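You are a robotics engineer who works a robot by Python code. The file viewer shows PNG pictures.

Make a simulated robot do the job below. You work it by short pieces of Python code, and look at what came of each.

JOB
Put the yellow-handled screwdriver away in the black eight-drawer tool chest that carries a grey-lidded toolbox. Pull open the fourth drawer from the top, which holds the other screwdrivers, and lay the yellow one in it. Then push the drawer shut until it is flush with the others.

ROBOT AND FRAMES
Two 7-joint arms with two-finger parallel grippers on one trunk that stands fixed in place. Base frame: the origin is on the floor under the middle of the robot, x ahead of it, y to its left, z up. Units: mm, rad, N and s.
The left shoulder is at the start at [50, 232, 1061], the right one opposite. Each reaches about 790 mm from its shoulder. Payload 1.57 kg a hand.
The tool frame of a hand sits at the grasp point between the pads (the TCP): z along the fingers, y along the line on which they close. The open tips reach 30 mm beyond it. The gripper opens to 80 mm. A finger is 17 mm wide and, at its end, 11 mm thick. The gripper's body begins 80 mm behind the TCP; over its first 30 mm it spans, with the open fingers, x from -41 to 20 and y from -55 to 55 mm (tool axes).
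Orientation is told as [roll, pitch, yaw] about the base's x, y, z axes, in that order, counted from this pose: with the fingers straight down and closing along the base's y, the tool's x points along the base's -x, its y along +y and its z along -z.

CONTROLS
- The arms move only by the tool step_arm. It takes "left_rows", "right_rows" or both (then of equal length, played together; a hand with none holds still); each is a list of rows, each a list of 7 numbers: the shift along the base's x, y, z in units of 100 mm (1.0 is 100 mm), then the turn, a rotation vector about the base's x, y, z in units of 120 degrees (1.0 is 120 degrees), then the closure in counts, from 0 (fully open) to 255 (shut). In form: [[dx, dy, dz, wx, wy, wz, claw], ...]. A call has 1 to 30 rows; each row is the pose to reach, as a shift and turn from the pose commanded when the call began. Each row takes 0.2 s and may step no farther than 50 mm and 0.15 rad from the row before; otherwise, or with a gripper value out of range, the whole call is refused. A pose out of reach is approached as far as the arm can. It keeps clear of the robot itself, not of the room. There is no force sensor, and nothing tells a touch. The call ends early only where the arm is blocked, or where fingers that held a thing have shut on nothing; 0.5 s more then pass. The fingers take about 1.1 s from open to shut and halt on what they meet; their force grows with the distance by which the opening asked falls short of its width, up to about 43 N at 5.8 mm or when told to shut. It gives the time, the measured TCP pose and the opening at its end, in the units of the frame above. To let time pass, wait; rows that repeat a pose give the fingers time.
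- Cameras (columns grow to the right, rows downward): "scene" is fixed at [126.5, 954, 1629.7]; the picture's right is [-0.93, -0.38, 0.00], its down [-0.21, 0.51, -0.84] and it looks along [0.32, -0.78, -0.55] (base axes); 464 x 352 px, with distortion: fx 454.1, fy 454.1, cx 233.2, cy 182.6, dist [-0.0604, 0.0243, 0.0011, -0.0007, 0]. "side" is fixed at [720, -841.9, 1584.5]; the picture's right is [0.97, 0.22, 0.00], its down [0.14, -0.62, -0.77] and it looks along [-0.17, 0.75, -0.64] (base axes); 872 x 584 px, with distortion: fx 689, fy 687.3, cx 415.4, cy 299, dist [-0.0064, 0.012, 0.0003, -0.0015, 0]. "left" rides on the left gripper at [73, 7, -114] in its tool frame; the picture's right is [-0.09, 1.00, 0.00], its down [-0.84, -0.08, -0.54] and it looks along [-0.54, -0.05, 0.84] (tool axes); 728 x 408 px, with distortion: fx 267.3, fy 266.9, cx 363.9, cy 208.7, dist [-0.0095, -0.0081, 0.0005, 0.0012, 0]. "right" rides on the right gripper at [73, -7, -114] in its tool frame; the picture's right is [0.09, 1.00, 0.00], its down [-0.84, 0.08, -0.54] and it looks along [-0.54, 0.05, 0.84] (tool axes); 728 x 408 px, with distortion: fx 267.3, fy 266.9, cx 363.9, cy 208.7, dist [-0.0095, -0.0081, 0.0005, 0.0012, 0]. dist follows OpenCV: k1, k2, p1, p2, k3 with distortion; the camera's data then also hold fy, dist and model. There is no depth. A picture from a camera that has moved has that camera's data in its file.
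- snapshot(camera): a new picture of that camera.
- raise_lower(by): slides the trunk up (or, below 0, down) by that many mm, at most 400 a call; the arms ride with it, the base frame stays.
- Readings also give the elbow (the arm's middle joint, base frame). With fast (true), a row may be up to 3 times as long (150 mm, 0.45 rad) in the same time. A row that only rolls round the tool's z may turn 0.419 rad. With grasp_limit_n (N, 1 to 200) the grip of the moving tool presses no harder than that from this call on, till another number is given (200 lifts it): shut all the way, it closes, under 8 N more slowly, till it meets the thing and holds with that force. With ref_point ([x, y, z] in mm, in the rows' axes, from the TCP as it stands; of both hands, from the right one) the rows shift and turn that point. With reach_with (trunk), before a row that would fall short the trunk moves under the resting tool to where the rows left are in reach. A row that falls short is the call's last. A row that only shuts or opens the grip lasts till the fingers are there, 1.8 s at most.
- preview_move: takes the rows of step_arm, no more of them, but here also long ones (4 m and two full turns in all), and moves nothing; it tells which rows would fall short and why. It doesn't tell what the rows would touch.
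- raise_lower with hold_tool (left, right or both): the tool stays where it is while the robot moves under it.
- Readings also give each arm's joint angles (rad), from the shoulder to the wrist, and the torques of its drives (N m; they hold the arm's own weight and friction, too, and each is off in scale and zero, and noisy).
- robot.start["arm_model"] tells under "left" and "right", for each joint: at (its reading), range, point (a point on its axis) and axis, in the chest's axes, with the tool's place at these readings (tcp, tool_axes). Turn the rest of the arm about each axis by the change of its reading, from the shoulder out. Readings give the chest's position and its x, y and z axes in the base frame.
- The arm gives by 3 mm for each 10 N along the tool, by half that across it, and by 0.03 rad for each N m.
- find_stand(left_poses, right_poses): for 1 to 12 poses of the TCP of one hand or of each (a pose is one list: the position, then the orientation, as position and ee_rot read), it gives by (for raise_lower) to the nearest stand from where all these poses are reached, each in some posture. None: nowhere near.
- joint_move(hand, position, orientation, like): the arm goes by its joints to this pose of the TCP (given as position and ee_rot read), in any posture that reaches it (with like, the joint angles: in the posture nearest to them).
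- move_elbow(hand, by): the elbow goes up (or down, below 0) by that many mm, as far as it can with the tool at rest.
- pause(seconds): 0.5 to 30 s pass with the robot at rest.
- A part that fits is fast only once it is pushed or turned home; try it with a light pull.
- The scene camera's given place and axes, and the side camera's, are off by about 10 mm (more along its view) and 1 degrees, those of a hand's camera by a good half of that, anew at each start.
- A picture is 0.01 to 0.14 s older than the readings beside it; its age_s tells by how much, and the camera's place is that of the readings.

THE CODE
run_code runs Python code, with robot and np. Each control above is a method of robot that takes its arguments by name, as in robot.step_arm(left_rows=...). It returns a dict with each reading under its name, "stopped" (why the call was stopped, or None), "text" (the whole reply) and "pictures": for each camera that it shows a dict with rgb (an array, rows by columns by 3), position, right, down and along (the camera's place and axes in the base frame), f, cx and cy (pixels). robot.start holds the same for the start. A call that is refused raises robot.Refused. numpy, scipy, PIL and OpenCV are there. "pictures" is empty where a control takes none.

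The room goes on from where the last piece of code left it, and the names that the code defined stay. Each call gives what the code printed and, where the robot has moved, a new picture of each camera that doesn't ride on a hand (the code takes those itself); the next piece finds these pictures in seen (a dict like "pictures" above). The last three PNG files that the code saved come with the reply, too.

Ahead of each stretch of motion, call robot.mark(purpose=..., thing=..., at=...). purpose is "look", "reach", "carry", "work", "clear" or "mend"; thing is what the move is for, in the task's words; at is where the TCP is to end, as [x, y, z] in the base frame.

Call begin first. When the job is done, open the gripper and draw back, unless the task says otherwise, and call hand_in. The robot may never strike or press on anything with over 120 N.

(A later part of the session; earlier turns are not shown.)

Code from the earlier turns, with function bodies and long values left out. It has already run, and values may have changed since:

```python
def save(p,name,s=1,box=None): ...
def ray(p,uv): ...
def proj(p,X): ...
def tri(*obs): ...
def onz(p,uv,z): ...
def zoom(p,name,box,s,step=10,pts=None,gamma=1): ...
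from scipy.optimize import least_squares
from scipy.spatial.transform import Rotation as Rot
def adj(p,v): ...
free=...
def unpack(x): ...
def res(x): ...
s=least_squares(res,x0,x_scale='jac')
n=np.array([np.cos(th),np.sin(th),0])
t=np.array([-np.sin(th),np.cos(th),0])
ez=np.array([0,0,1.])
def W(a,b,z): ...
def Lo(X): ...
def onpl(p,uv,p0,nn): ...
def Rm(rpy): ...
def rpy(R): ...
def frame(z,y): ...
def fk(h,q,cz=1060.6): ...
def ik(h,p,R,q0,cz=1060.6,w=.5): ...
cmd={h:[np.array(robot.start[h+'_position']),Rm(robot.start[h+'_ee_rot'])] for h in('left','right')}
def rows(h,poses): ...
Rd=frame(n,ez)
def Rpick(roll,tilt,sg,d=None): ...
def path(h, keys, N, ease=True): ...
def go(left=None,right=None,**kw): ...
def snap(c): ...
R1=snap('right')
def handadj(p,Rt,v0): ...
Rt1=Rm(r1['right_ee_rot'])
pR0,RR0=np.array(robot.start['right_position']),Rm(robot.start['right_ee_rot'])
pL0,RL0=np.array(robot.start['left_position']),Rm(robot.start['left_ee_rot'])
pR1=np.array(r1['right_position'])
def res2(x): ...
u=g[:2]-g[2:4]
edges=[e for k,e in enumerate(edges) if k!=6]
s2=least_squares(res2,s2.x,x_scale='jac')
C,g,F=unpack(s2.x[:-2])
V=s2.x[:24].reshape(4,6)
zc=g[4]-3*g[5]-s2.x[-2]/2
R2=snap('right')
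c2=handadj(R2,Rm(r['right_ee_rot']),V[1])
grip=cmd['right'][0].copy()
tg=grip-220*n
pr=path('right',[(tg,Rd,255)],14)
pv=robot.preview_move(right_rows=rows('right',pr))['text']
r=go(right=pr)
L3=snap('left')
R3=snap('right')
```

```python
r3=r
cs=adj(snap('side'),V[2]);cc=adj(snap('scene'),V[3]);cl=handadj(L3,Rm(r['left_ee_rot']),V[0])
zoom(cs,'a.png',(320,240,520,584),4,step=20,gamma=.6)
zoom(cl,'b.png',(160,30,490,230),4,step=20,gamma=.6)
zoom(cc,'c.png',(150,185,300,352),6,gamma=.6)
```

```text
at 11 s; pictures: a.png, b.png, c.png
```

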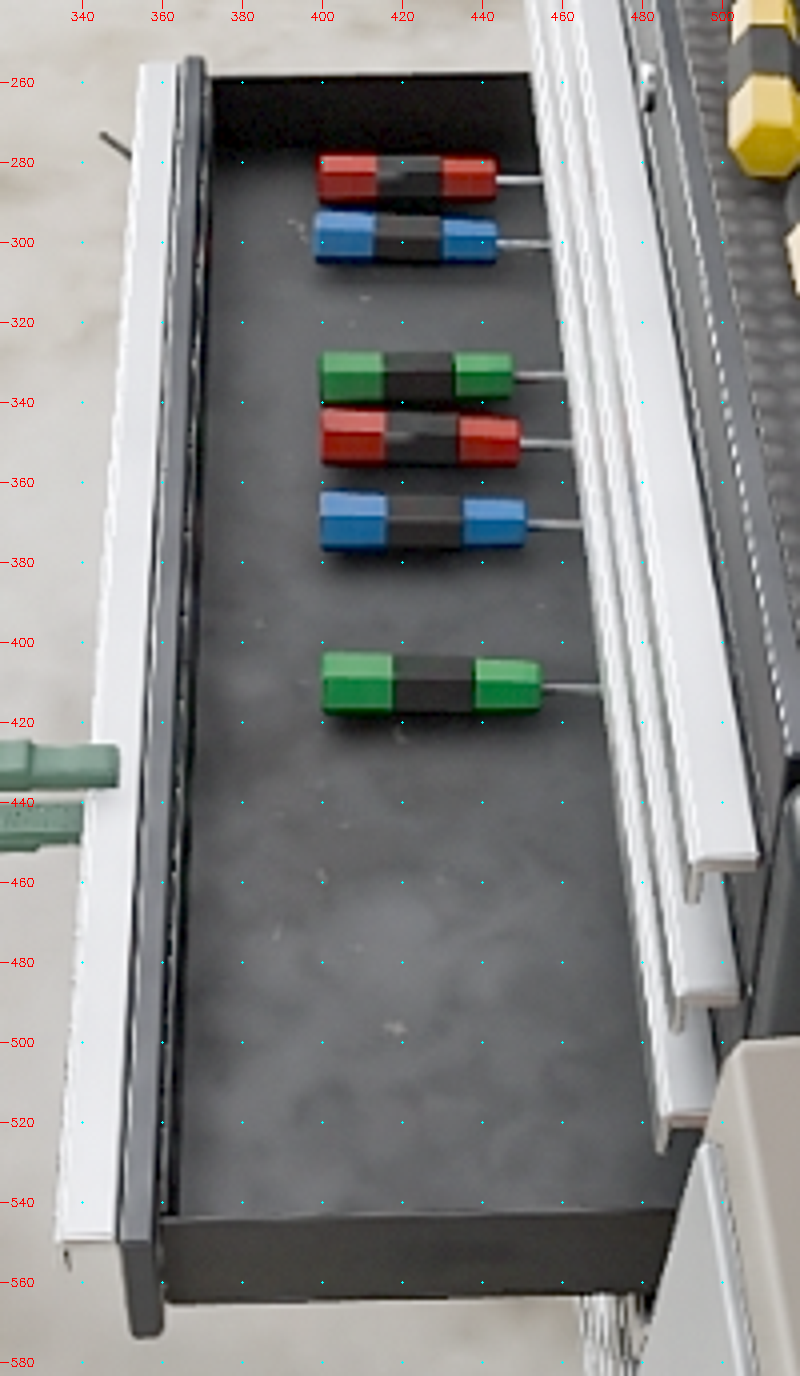

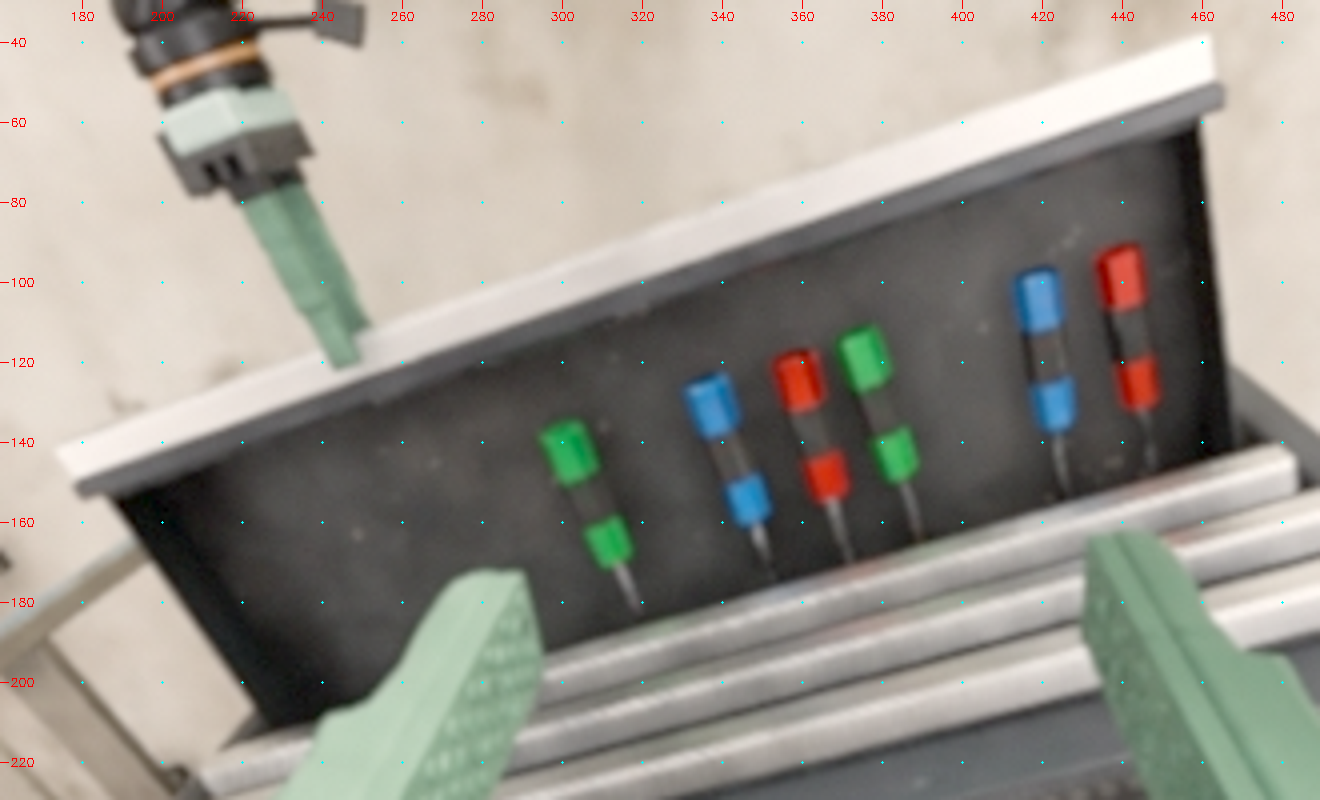

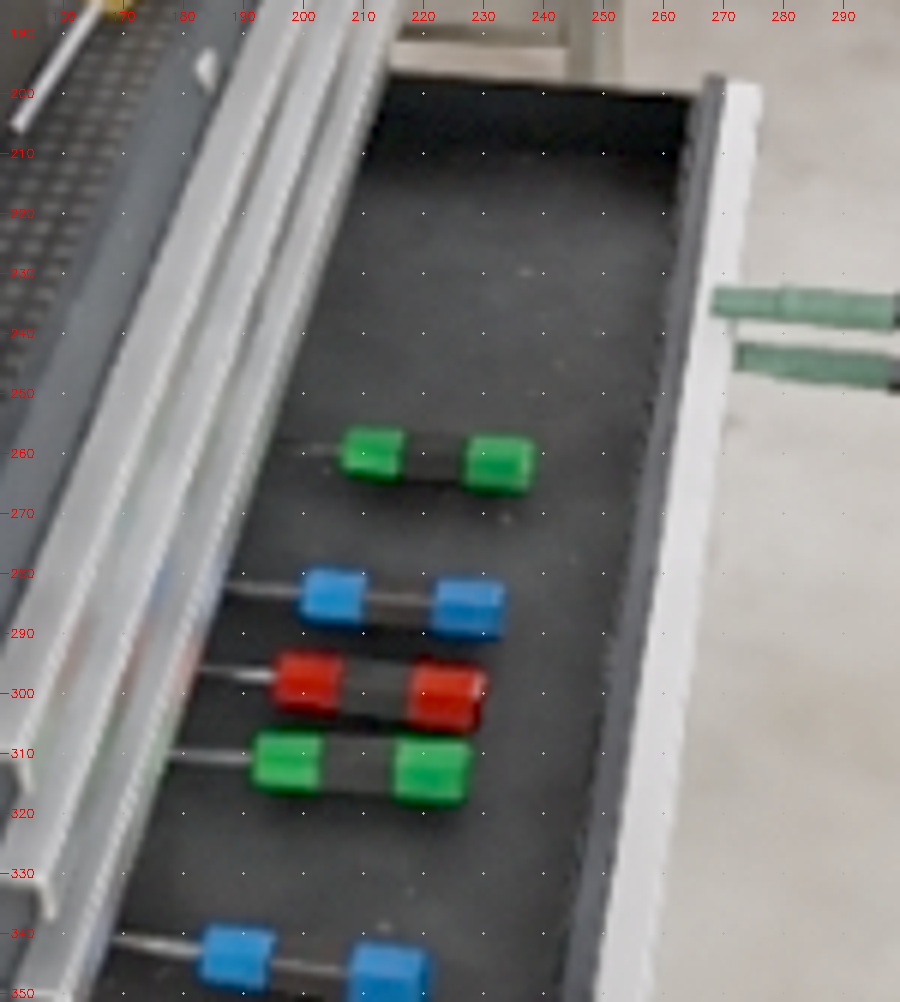

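```python
for nm,a,b,c in[('g neck',(454.8,411),(313.7,170.7),(206.3,259.7)),('g butt',(400,410.3),(300.3,136),(238,262)),('b neck',(450.8,370.5),(348.3,160.7),(199.8,283.3)),('b butt',(399.5,369.5),(335.8,124.5),(233.5,286)),('r neck',(449.5,350.3),(367.5,155),(194.8,297.5)),('g2 neck',(447.8,333.5),(385,150),(191.5,311)),('b2 neck',(443.5,300.3),(423.6,137.3),(182.8,343)),('speck',(418,496.3),(248.7,163),(237,229.7)),('speck2',(454.7,390.8),None,None),('corner',(333.5,549.5),(173.5,141),(276,198.7)),('wall',(359.5,549),(180,153.5),(267,197))]:
    if b is None: continue
    X,e=tri((cs,a),(cl,b),(cc,c));print(nm,Lo(X),e)
for uv in[(359.5,549),(360,573)]: print(Lo(onpl(cs,uv,W(0,-366,0),t)))
for uv in[(362,544),(362,565)]: print(Lo(onpl(cs,uv,W(0,-349,0),t)))
for k,X in zip(free,F): print(k,Lo(X))
sd=F[0]-F[5];sd[2]=0;sd/=np.linalg.norm(sd);sn=np.cross(sd,ez);hc=(F[4]+F[5])/2;print(hc)
for roll,tilt in[(26,0),(27,0),(26,4),(25,6),(24,8),(23,10)]:
    R=Rpick(roll,tilt,-1);p=hc-R[:,2]*25;w=p-210*R[:,2]
    Rp=Rpick(roll,tilt,-1,n);pp=W(-90,0,615)-Rp[:,2]*25
    print(roll,tilt,np.linalg.norm(w-[50,232,1061]).round(),robot.preview_move(left_rows=rows('left',[(p-R[:,2]*70,R,100),(p,R,100),(p-R[:,2]*50,R,100),(W(-120,0,1000),R,100),(pp+ez*100-n*30,Rp,100),(pp,Rp,100)]))['text'][:330])
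```

```text
g neck [-12.7 -65.3 620.1] [2.0, 2.3, 1.2]
g butt [-115.5  -62.2  622.8] [1.2, 2.6, 2.2]
b neck [-13.3  39.4 620.6] [2.4, 3.5, 1.3]
b butt [-116.3   40.9  624.2] [0.8, 1.3, 1.3]
r neck [-12.2  96.4 620.4] [2.6, 2.6, 1.0]
g2 neck [-12.9 146.7 620.7] [2.4, 3.8, 1.7]
b2 neck [-15.6 255.1 620.5] [2.8, 3.4, 1.5]
speck [ -86.  -239.8  609.3] [0.5, 0.3, 0.3]
corner [-212.  -364.9  664.4] [0.8, 2.7, 2.8]
wall [-177.2 -367.3  667.4] [2.7, 3.3, 1.7]
[-174.7 -366.   665. ]
[-177.4 -366.   597.9]
[-172.5 -349.   650. ]
[-175.4 -349.   590.8]
tip [ 77.7 103.1 948.5]
lock [ 22.2   1.5 911.8]
brass [  59.9 -313.2  958. ]
mat [  38.  -465.3  937.3]
neck [ 67.8   6.1 951.8]
butt [ 55.6 -98.4 956.3]
[685.105  38.691 954.072]
26 0 581.0 left hand would fall short: row 2 (row 2: the arm is stretched; short by 6.0 mm and 0.0 rad; another posture of the arm reaches the last pose; with reach_with the robot looks for a place from which the rows are in reach)
27 0 577.0 every row is in reach
26 4 573.0 every row is in reach
25 6 574.0 every row is in reach
24 8 574.0 every row is in reach
23 10 575.0 every row is in reach
at 11 s; pictures: scene, side
```

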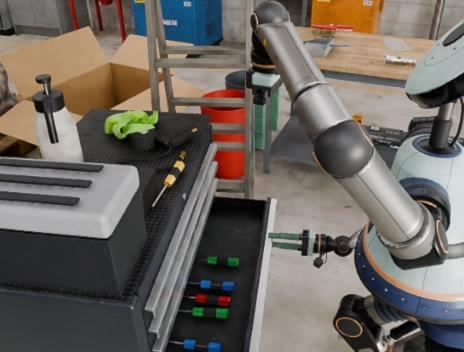

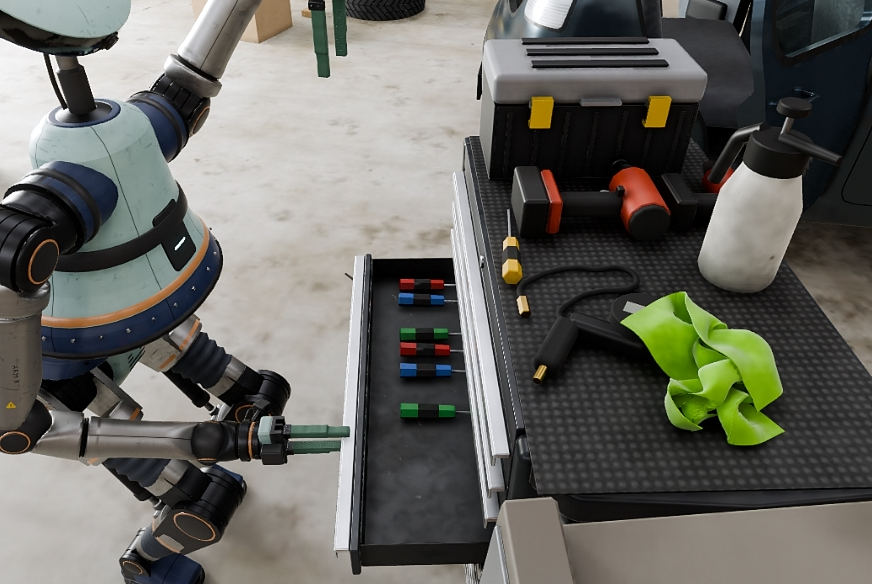

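```python
ROLL,TILT=24,12
Rk=Rpick(ROLL,TILT,-1);zk=Rk[:,2]
pk=hc-zk*26
pre=pk-zk*60
print(np.linalg.norm(pk-210*zk-[50,232,1061]),pre)
pl=path('left',[(pre,Rk,110)],16)
tg=grip-277*n
pr=path('right',[(tg,Rd,255)],8);pr=pr+[pr[-1]]*8
pv=robot.preview_move(left_rows=rows('left',pl),right_rows=rows('right',pr))['text'];print(pv)
assert pv.startswith('every')
robot.mark(purpose='reach',thing='yellow-handled screwdriver',at=pre.tolist())
r=go(left=pl,right=pr);print(tg,pre,rpy(Rk));r4=r
L4=snap('left');c4=handadj(L4,Rm(r['left_ee_rot']),V[0]);save(L4,'a.png',2)
zoom(c4,'b.png',(280,50,460,320),5,pts=F[[0,4,5]],gamma=.7)
```

```text
567.7810918426111 [ 648.955   52.239 1030.92 ]
every row is in reach
time_s: 14.7
left_position: [648.4, 51.5, 1030.3]
left_ee_rot: [-0.425, 0.187, 1.615]
left_width: 46.4
left_joint angles: [2.073, 0.03, -2.161, 0.735, 2.208, -1.157, 2.241]
left_joint torques: [13.71, 3.01, 2.24, -3.24, -0.01, 0.44, -0.04]
left_elbow: [313.3, 223.8, 1193.0]
right_position: [370.1, -144.6, 652.8]
right_ee_rot: [1.577, 0.001, -1.338]
right_width: 25.7
right_joint angles: [-0.405, 0.337, -0.501, 1.628, -2.416, -0.557, -2.136]
right_joint torques: [-1.52, 0.87, -0.12, 4.09, -0.3, -0.09, 0.07]
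right_elbow: [-45.0, -321.1, 796.0]
left joints allow a turn about the tool's z of: [5.236, -0.873]
right joints allow a turn about the tool's z of: [5.411, -1.047]
trunk travel left (down, up): [-229.0, 213.0]
chest position: [-0.2, -0.9, 1060.6]
chest axes: [[1.0, 0.0, -0.0001], [0.0, 1.0, 0.0002], [0.0001, -0.0002, 1.0]]
[ 367.778 -143.162  652.449] [ 648.955   52.239 1030.92 ] [-0.427  0.191  1.608]
at 15 s; pictures: scene, side, a.png, b.png
```

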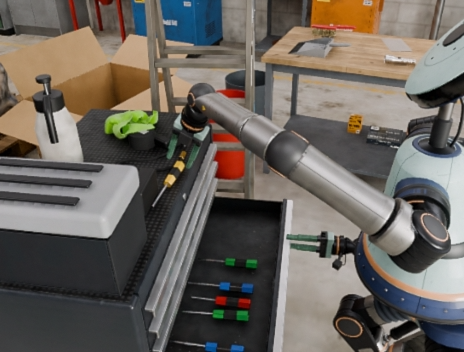

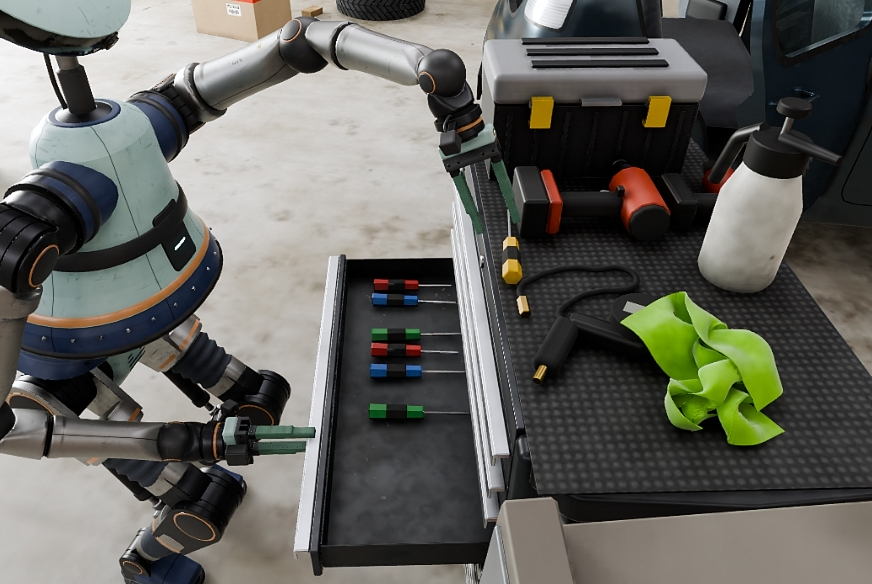

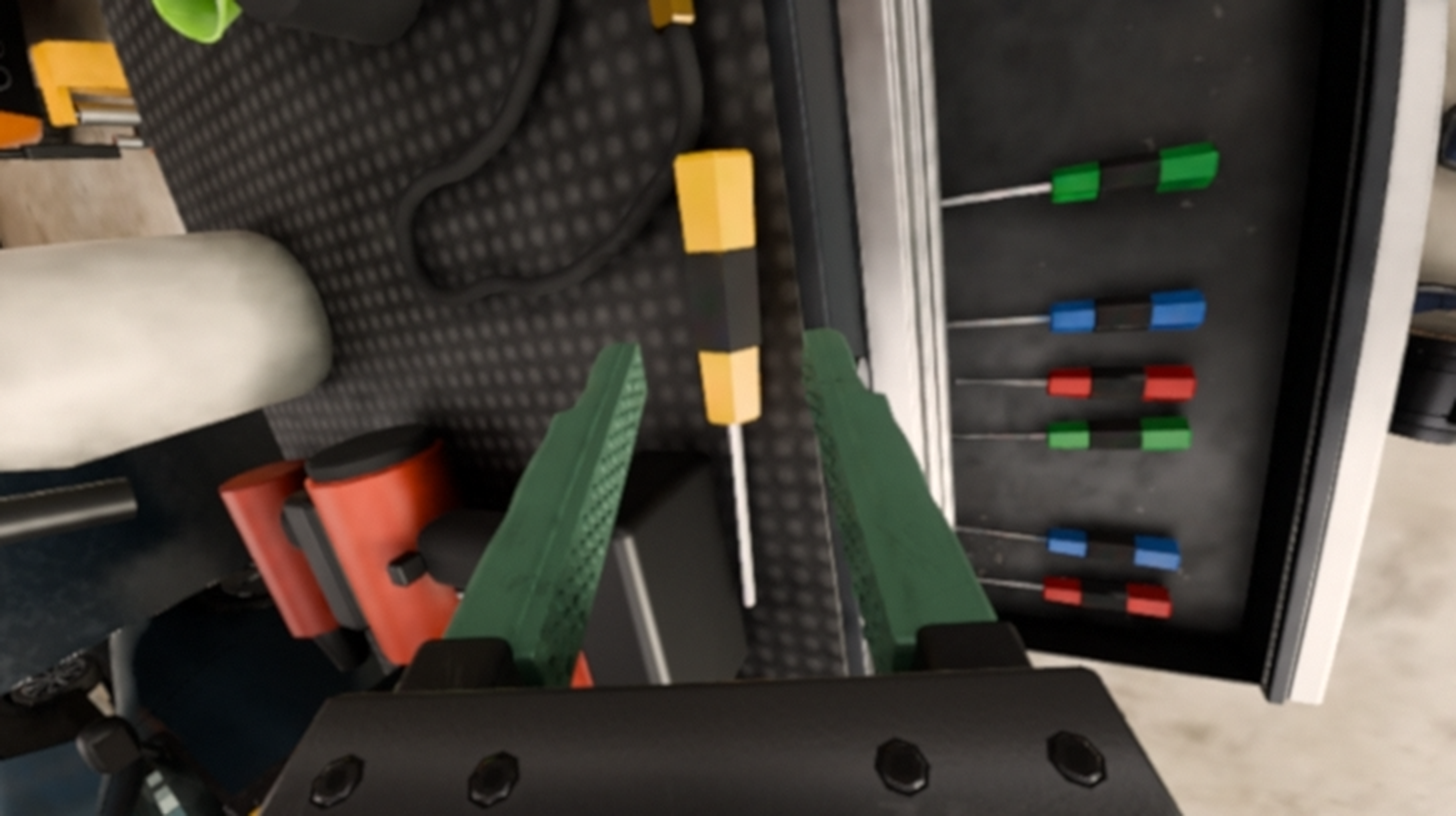

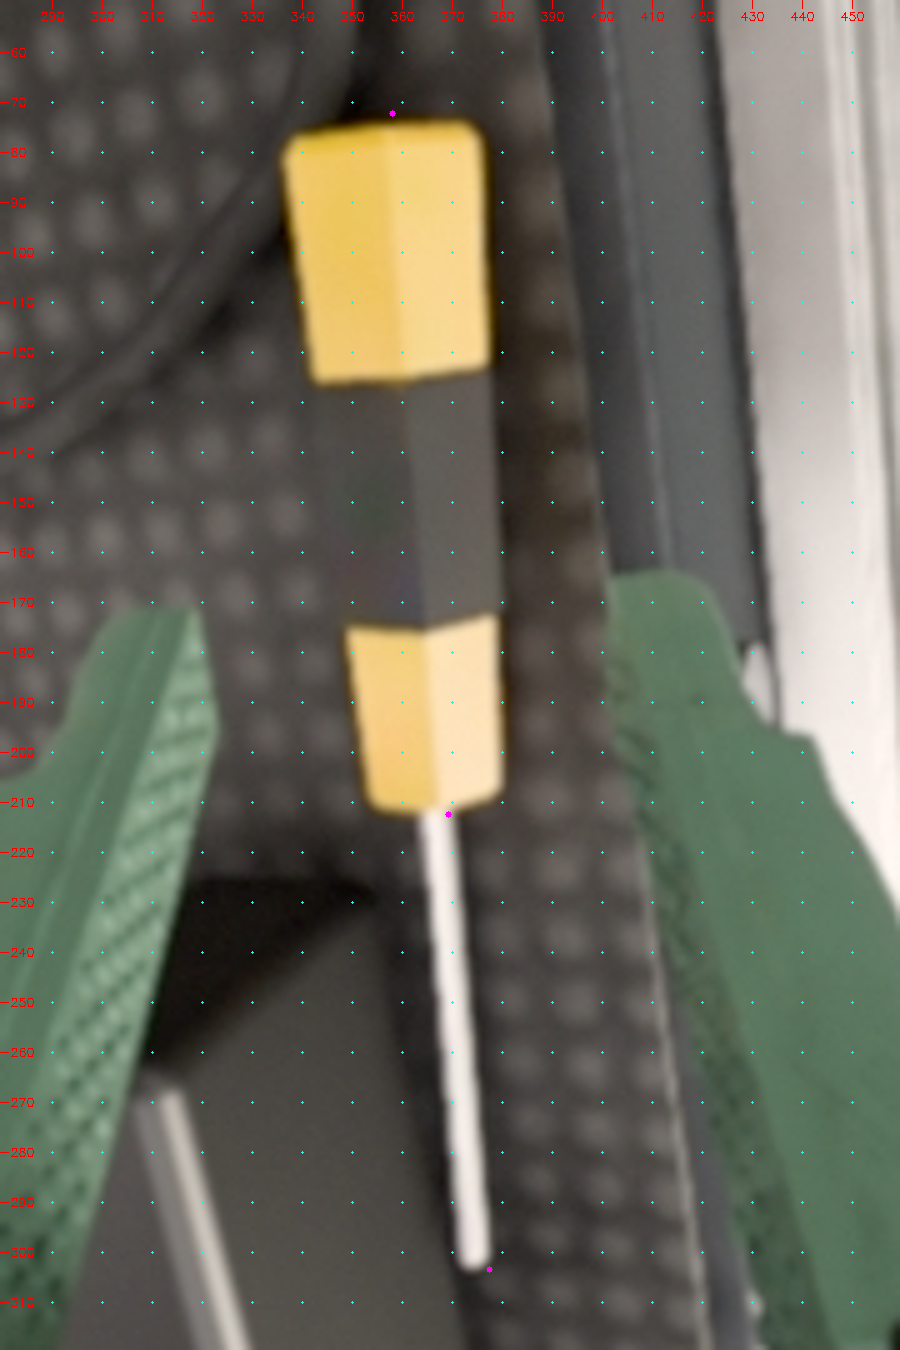

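```python
S4={c:snap(c) for c in('side','scene')}
pL4,RL4=np.array(r4['left_position']),Rm(r4['left_ee_rot'])
ex=[((454.8,411),(313.7,170.7),(206.3,259.7),(525.8,93.5)),((450.8,370.5),(348.3,160.7),(199.8,283.3),(524.5,159.3)),((449.5,350.3),(367.5,155),(194.8,297.5),(523.7,191.3)),((443.5,300.3),(423.6,137.3),(182.8,343),(523.2,270))]
sh=(np.array(r4['right_position'])-r3['right_position'])@n;print(sh)
N2=len(s2.x)
def res3(x):
    r=list(res2(x[:N2]));C,g,F=unpack(x[:N2-2]);tl=x[N2-1]
    c=handadj(L4,RL4,x[:6]);c3=handadj(L3,RL0,x[:6])
    for i,uv in[(0,(374.5,302.5)),(4,(366.7,210)),(5,(356,77))]: r+=list((proj(c,F[i])-uv)/1.)
    r.append((F[0][2]-2*F[4][2]+F[5][2])/.5);r.append((F[0][2]-F[5][2])/2)
    for q,uv in[((8.5,23.2),(401.5,164.8)),((8.5,-23.2),(319,171.3)),((-8.5,-23.2),(323.3,195.5))]: r+=list(proj(c,pL4+RL4@[*q,tl])-uv)
    for X,(a,b,d,e) in zip(x[N2:].reshape(-1,3),ex):
        r+=list(proj(C['side'],X)-a)+list(proj(c3,X)-b)+list(proj(C['scene'],X)-d)+list(proj(c,X+sh*n)-e)
    return np.array(r)
x0=np.r_[s2.x,np.ravel([W(-13,b,620) for b in(-65,39,96,255)])]
s3=least_squares(res3,x0,x_scale='jac',loss='soft_l1',f_scale=1.5);C,g,F=unpack(s3.x[:N2-2]);V=s3.x[:24].reshape(4,6)
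print(s3.cost,V,g,s3.x[N2-2:N2]);print(s3.fun[-46:].round(1));print(dict(zip(free,F.round(1))));print([Lo(X) for X in s3.x[N2:].reshape(-1,3)])
hc2=(F[4]+F[5])/2;print(hc2,hc,RL4.T@(hc2-pL4),RL4.T@(F[0]-pL4))
tips=np.array([pL4+RL4@[x,y,29] for x in(-8.5,8.5) for y in(-23.2,23.2)])
zoom(adj(S4['side'],V[2]),'a.png',(440,170,550,300),8,pts=np.r_[tips,F[[0,4,5]]],gamma=.7)
zoom(adj(S4['scene'],V[3]),'b.png',(140,120,220,220),10,pts=np.r_[tips,F[[0,4,5]]],gamma=.7)
```

```text
-58.10820799286418
36.32564179114444 [[ 1.016  1.677 -2.298 -0.003  0.001  0.017]
 [-1.251 -6.457  4.377  0.004 -0.002 -0.001]
 [ 0.74  -0.75  -3.181  0.003 -0.    -0.017]
 [-1.65   9.448 -1.954  0.009 -0.003  0.002]] [ 531.017  429.03   702.477 -284.219  875.712   70.823] [22.213 29.5  ]
[ 0.1  0.4 -0.1  0.2 -0.  -0.1 -0.  -1.2  0.6  1.1  1.7  0.2  1.9  1.6  0.3 -0.2  0.1 -0.7  0.2 -0.2 -0.1 -0.1  0.7 -0.2 -0.3 -0.9 -0.3 -0.1  0.2
 -0.   0.6 -0.1 -0.2 -0.7  0.2 -0.2 -0.   0.1  0.9  0.   0.2 -0.8 -0.3 -0.3  0.4 -0.1]
{'tip': array([667. , 188.1, 948.8]), 'lock': array([636.3,  76.9, 911.5]), 'brass': array([ 745.2, -221.3,  957.6]), 'mat': array([ 758.8, -374.9,  937.4]), 'neck': array([680.1,  90.6, 950.1]), 'butt': array([693.2, -10.8, 951.3])}
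[array([-12.8, -64.6, 619.9]), array([-12.8,  40.1, 619.9]), array([-12. ,  96.9, 620. ]), array([-14.6, 256.2, 620. ])]
[686.605  39.899 950.674] [685.105  38.691 954.072] [-1.757 -1.028 89.053] [-148.422    0.2     60.095]
at 15 s; pictures: a.png, b.png
```

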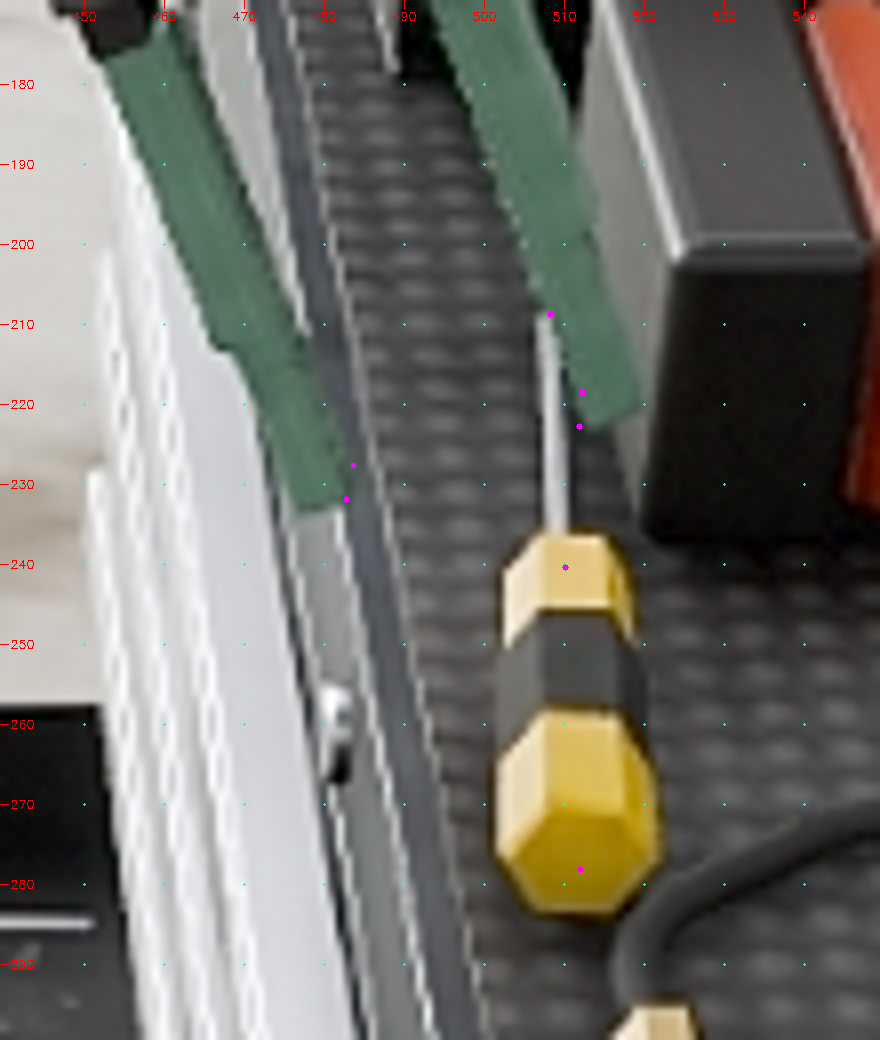

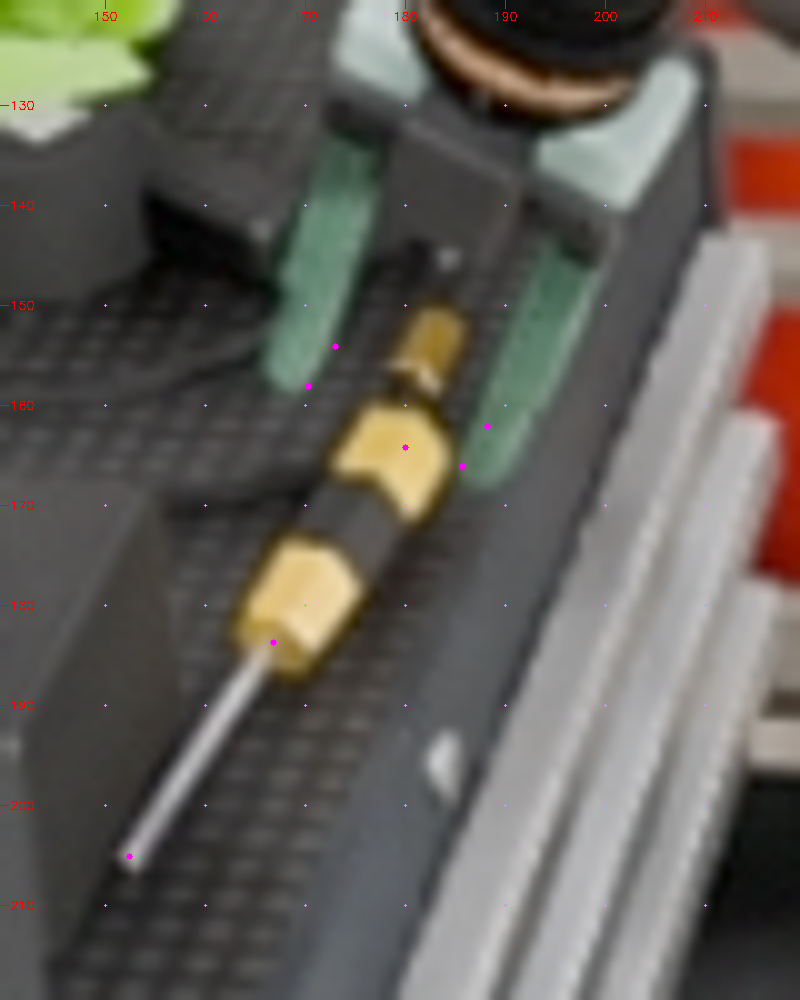

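```python
gc=hc2+sd*7
pk=gc-zk*27+np.array([.5,.5,.3])
pl=path('left',[(pk,Rk,140)],7)
pl2=[(pk+zk*1.5,Rk,170),(pk+zk*1.5,Rk,255)]
pv=robot.preview_move(left_rows=rows('left',pl+pl2))['text'];print(pv);assert pv.startswith('every')
robot.mark(purpose='reach',thing='yellow-handled screwdriver',at=(pk+zk*1.5).tolist())
r=go(left=pl+pl2);r5=r;print(pk+zk*1.5)
L5=snap('left');c5=handadj(L5,Rm(r['left_ee_rot']),V[0])
zoom(c5,'a.png',(260,40,460,380),4,pts=F[[0,4,5]],gamma=.7)
zoom(adj(snap('side'),V[2]),'b.png',(460,190,560,300),8,pts=F[[0,4,5]],gamma=.7)
```

```text
every row is in reach
time_s: 16.9
left_position: [676.9, 51.7, 977.4]
left_ee_rot: [-0.428, 0.188, 1.611]
left_width: 22.8
left_joint angles: [1.911, -0.035, -2.14, 0.555, 2.168, -1.122, 2.159]
left_joint torques: [10.4, 2.89, 0.95, -1.69, -0.01, 0.14, -0.02]
left_elbow: [330.3, 205.5, 1150.4]
right_position: [369.7, -144.7, 652.8]
right_ee_rot: [1.577, 0.001, -1.34]
right_width: 25.7
right_joint angles: [-0.405, 0.337, -0.501, 1.627, -2.416, -0.559, -2.135]
right_joint torques: [-1.27, 1.59, -0.35, 4.51, -0.39, -0.16, 0.12]
right_elbow: [-45.0, -321.1, 796.0]
left joints allow a turn about the tool's z of: [5.236, -0.873]
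trunk travel left (down, up): [-229.0, 213.0]
chest position: [-2.2, -0.4, 1061.2]
chest axes: [[1.0, 0.0, 0.0008], [0.0, 1.0, 0.0002], [-0.0008, -0.0002, 1.0]]
[675.528  51.363 973.76 ]
at 17 s; pictures: scene, side, a.png, b.png
```

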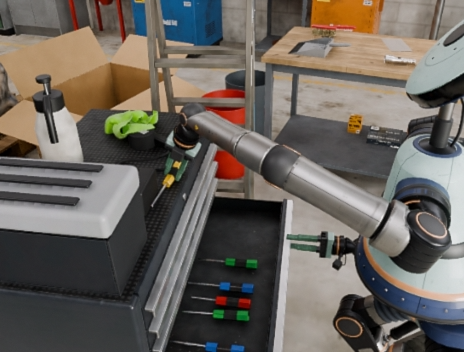

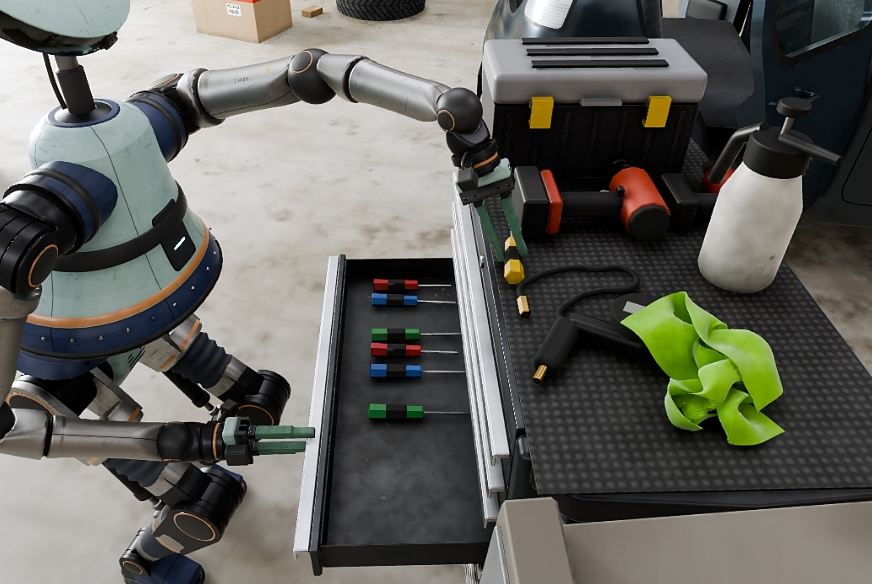

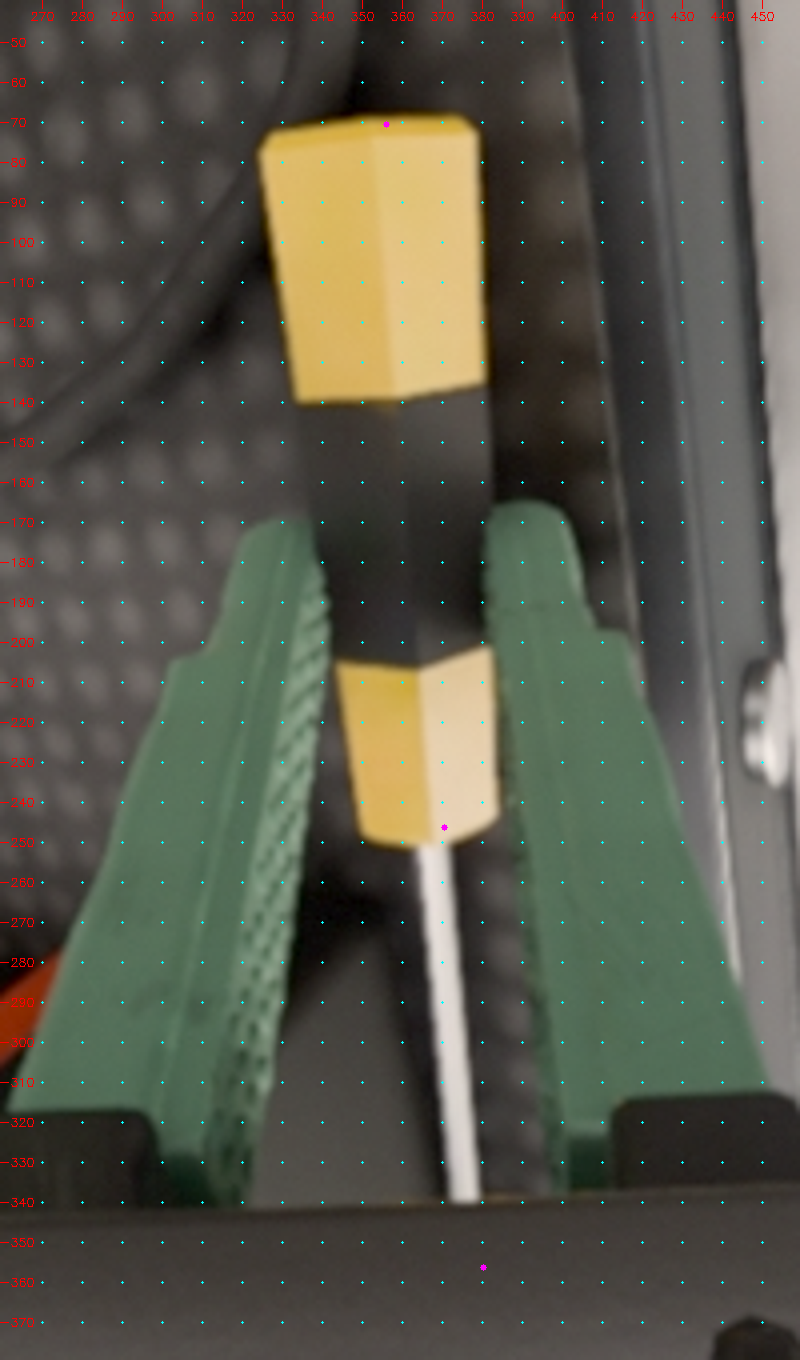

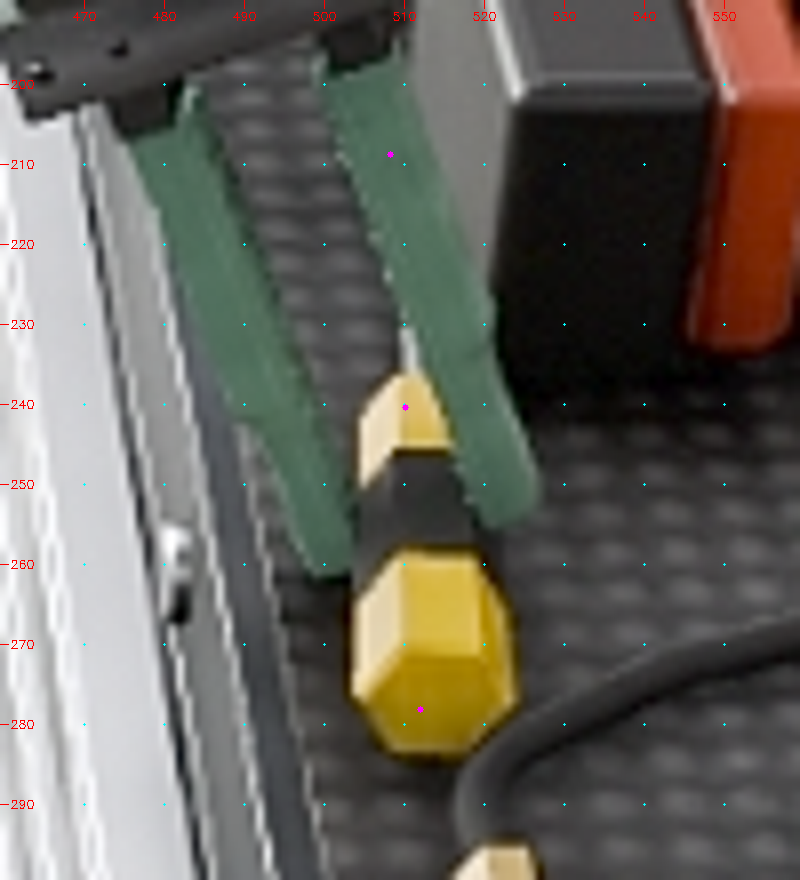

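```python
p5=np.array(r5['left_position']);R5=Rm(r5['left_ee_rot'])
up=p5+ez*35-sn*12
pl=path('left',[(up,Rk,255)],4)
pv=robot.preview_move(left_rows=rows('left',pl))['text'];print(pv);assert pv.startswith('every')
robot.mark(purpose='carry',thing='yellow-handled screwdriver',at=up.tolist())
r=go(left=pl);r6=r;print(up)
p6=np.array(r6['left_position']);R6=Rm(r6['left_ee_rot'])
loc=(F[[0,4,5]]+sn*2.3-p5)@R5;print(loc)
L6=snap('left');c6=handadj(L6,R6,V[0])
zoom(c6,'a.png',(260,40,460,380),4,pts=p6+loc@R6.T,gamma=.7)
zoom(adj(snap('side'),V[2]),'b.png',(460,170,560,280),8,pts=p6+loc@R6.T,gamma=.7)
zoom(adj(snap('scene'),V[3]),'c.png',(140,120,220,220),10,pts=p6+loc@R6.T,gamma=.7)
```

```text
every row is in reach
time_s: 18.2
left_position: [665.5, 50.6, 1012.6]
left_ee_rot: [-0.424, 0.189, 1.614]
left_width: 22.8
left_joint angles: [1.979, -0.023, -2.107, 0.578, 2.161, -1.187, 2.178]
left_joint torques: [13.97, 2.52, 2.25, -3.55, 0.06, 0.55, -0.06]
left_elbow: [326.6, 208.6, 1165.7]
right_position: [369.6, -144.7, 652.8]
right_ee_rot: [1.577, 0.001, -1.34]
right_width: 25.7
right_joint angles: [-0.407, 0.339, -0.501, 1.627, -2.416, -0.559, -2.135]
right_joint torques: [-1.45, 1.47, -0.23, 4.43, -0.33, -0.08, 0.12]
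right_elbow: [-45.0, -321.1, 796.0]
left joints allow a turn about the tool's z of: [5.236, -0.873]
trunk travel left (down, up): [-229.0, 213.0]
chest position: [0.1, 0.2, 1061.2]
chest axes: [[1.0, 0.0, -0.0001], [0.0, 1.0, 0.0001], [0.0001, -0.0001, 1.0]]
[ 664.991   50.228 1012.4  ]
[[-139.802    2.978    1.372]
 [ -43.36     1.753   20.72 ]
 [  56.93     0.95    40.691]]
at 18 s; pictures: scene, side, a.png, b.png, c.png
```

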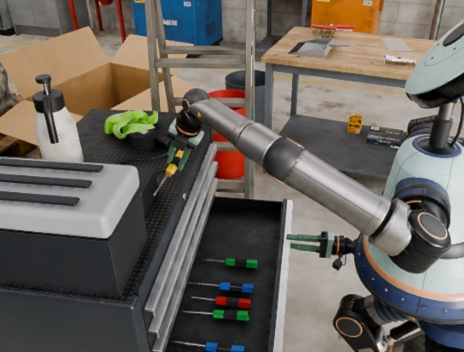

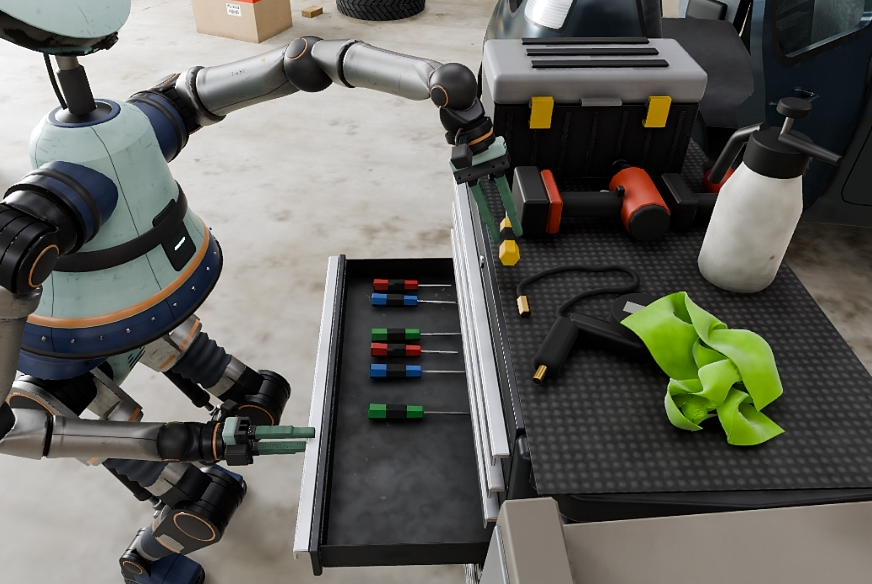

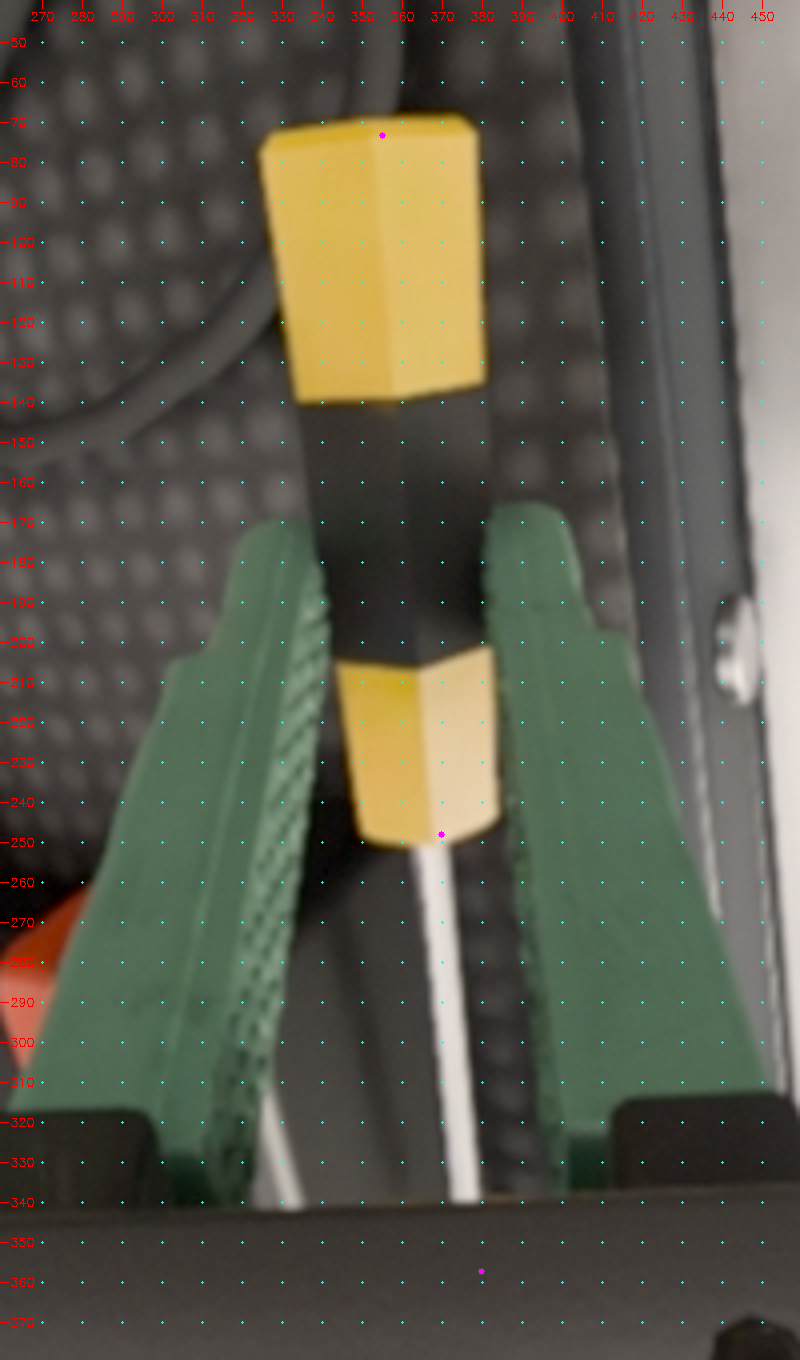

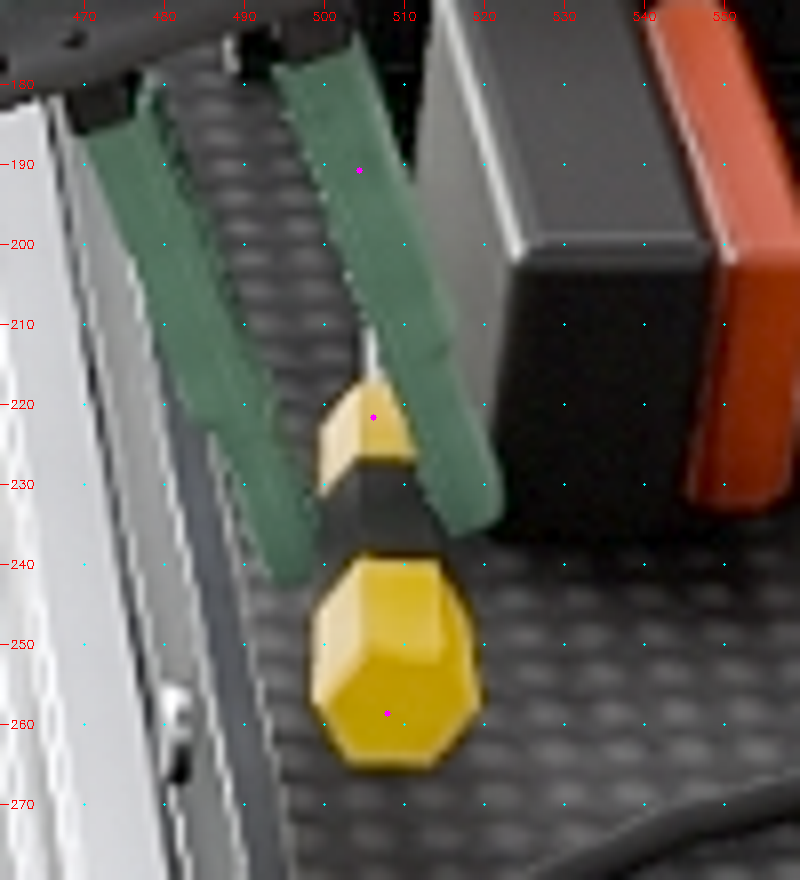

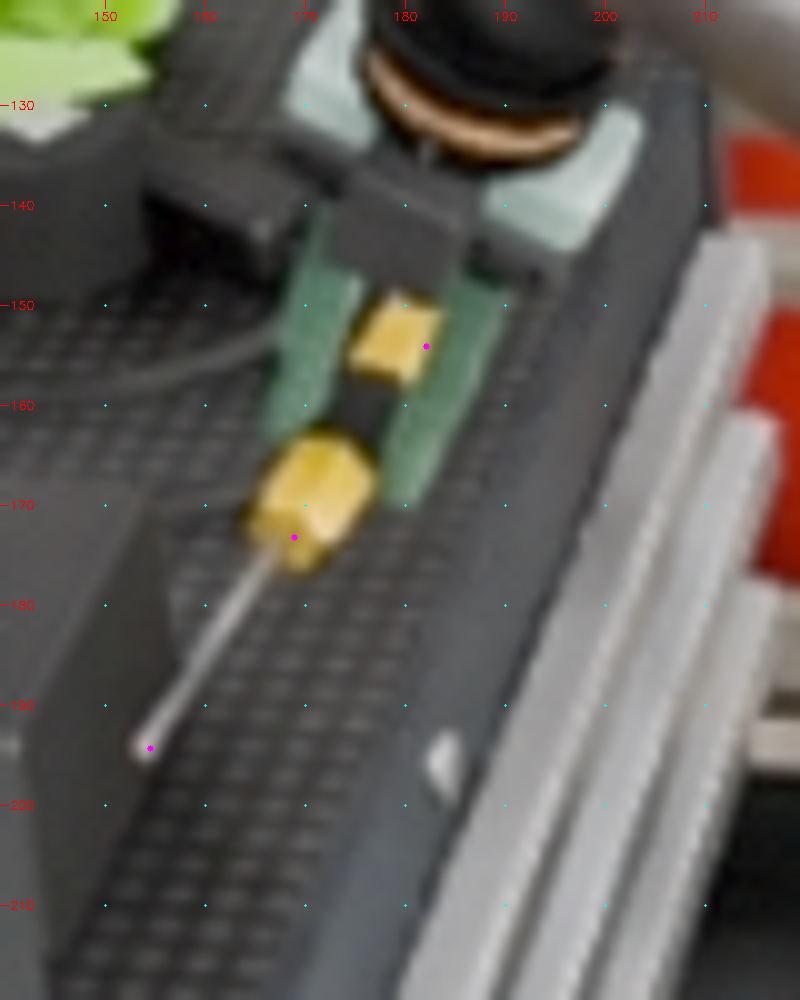

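```python
def Ry(f): return Rot.from_rotvec(ez*f*yawtot).as_matrix()@Rk
yawtot=np.arctan2(n[1],n[0])-np.arctan2(sd[1],sd[0]);print(np.degrees(yawtot))
gl=np.array([0,0,29.4])
def K(a,b,z,f,c=255): R=Ry(f);return (W(a,b,z)-R@gl,R,c)
B0=-17
pl=path('left',[K(-70,-25,988,.35),K(-168,B0,910,.8),K(-172,B0,800,1),K(-162,B0,692,1)],20)
for p,R,c in pl: print(Lo(p+R@loc[0]),Lo(p+R@loc[2]),Lo(p-210*R[:,2]))
pv=robot.preview_move(left_rows=rows('left',pl+[K(-158,B0,650,1),K(-125,B0,622,1)]))['text'];print(pv);assert pv.startswith('every')
assert all(Lo(p+R@loc[0])[0]<-12 or Lo(p+R@loc[0])[2]>960 for p,R,c in pl)
robot.mark(purpose='carry',thing='yellow-handled screwdriver',at=pl[-1][0].tolist())
r=go(left=pl);r7=r;print(pl[-1][0])
p7=np.array(r['left_position']);R7=Rm(r['left_ee_rot'])
L7=snap('left');c7=handadj(L7,R7,V[0])
ref=np.array([W(a+sh,b,620.5) for a in(-13,-116) for b in(-63.5,40.5,97)])
zoom(c7,'a.png',(0,0,728,408),2,step=50,pts=np.r_[p7+loc@R7.T,ref],gamma=.7)
zoom(adj(snap('side'),V[2]),'b.png',(300,260,500,460),5,pts=p7+loc@R7.T,gamma=.7)
```

```text
-83.72679546228673
[ 64.4 104.8 983.8] [ 36.6 -93.9 986.8] [ -41.1   26.3 1200.4]
[ 55.  105.3 984.3] [ 13.9 -91.1 987.4] [ -55.6   34.  1201. ]
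[ 41.8 104.6 984.9] [-19.  -86.6 987.9] [ -75.4   44.9 1201.5]
[ 30.  102.3 985.2] [-49.9 -81.8 988.2] [ -92.7   54.7 1201.8]
[ 19.8  98.2 985.3] [-78.2 -76.8 988.3] [-107.    63.4 1201.9]
[ 11.6  92.5 985.3] [-103.6  -71.7  988.3] [-118.1   70.6 1201.9]
[  3.6  85.3 983. ] [-127.7  -66.4  986. ] [-127.7   76.7 1199.6]
[ -6.   77.2 976. ] [-151.9  -60.4  979.1] [-137.4   81.9 1192.7]
[-15.7  68.  965.2] [-174.8  -54.1  968.3] [-146.    86.  1181.8]
[-24.3  57.7 951.3] [-194.9  -47.7  954.4] [-152.1   88.8 1167.9]
[-30.4  46.2 935. ] [-210.9  -41.5  938.1] [-154.4   90.  1151.7]
[-32.8  33.4 917.2] [-221.2  -35.5  920.2] [-151.7   89.5 1133.8]
[-31.   20.2 896.7] [-225.1  -30.4  899.7] [-144.    87.5 1113.3]
[-29.5   7.5 864.4] [-227.4  -25.5  867.5] [-136.    84.6 1081. ]
[-29.1  -5.2 826.1] [-229.1  -20.2  829.2] [-128.2   81.2 1042.8]
[-29.4 -15.  790.2] [-230.   -15.8  793.3] [-122.2   78.2 1006.8]
[-27.6 -15.  756.5] [-228.2  -15.9  759.6] [-120.4   78.2  973.2]
[-24.  -15.  722.9] [-224.6  -15.9  725.9] [-116.8   78.2  939.5]
[-21.  -15.  700.5] [-221.6  -15.9  703.5] [-113.8   78.2  917.1]
[-19.4 -15.  689.3] [-220.   -15.8  692.3] [-112.2   78.2  905.9]
every row is in reach
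time_s: 22.6
left_position: [463.9, 29.0, 718.0]
left_ee_rot: [-0.424, 0.193, 0.154]
left_width: 22.8
left_joint angles: [1.484, 0.372, -1.988, 1.342, 2.051, -0.846, 0.916]
left_joint torques: [12.37, 1.0, 5.39, -0.03, 0.48, 0.17, -0.05]
left_elbow: [330.4, 321.9, 1030.3]
right_position: [370.9, -144.9, 653.1]
right_ee_rot: [1.577, -0.001, -1.341]
right_width: 25.7
right_joint angles: [-0.4, 0.337, -0.506, 1.611, -2.419, -0.571, -2.129]
right_joint torques: [-1.28, 0.86, -0.06, 4.06, -0.28, 0.01, 0.08]
right_elbow: [-42.4, -320.2, 796.5]
left joints allow a turn about the tool's z of: [4.014, -2.443]
trunk travel left (down, up): [-229.0, 213.0]
chest position: [-0.0, -0.1, 1063.3]
chest axes: [[1.0, 0.0, -0.0001], [0.0, 1.0, 0.0001], [0.0001, -0.0001, 1.0]]
[463.973  28.31  718.271]
at 23 s; pictures: scene, side, a.png, b.png
```

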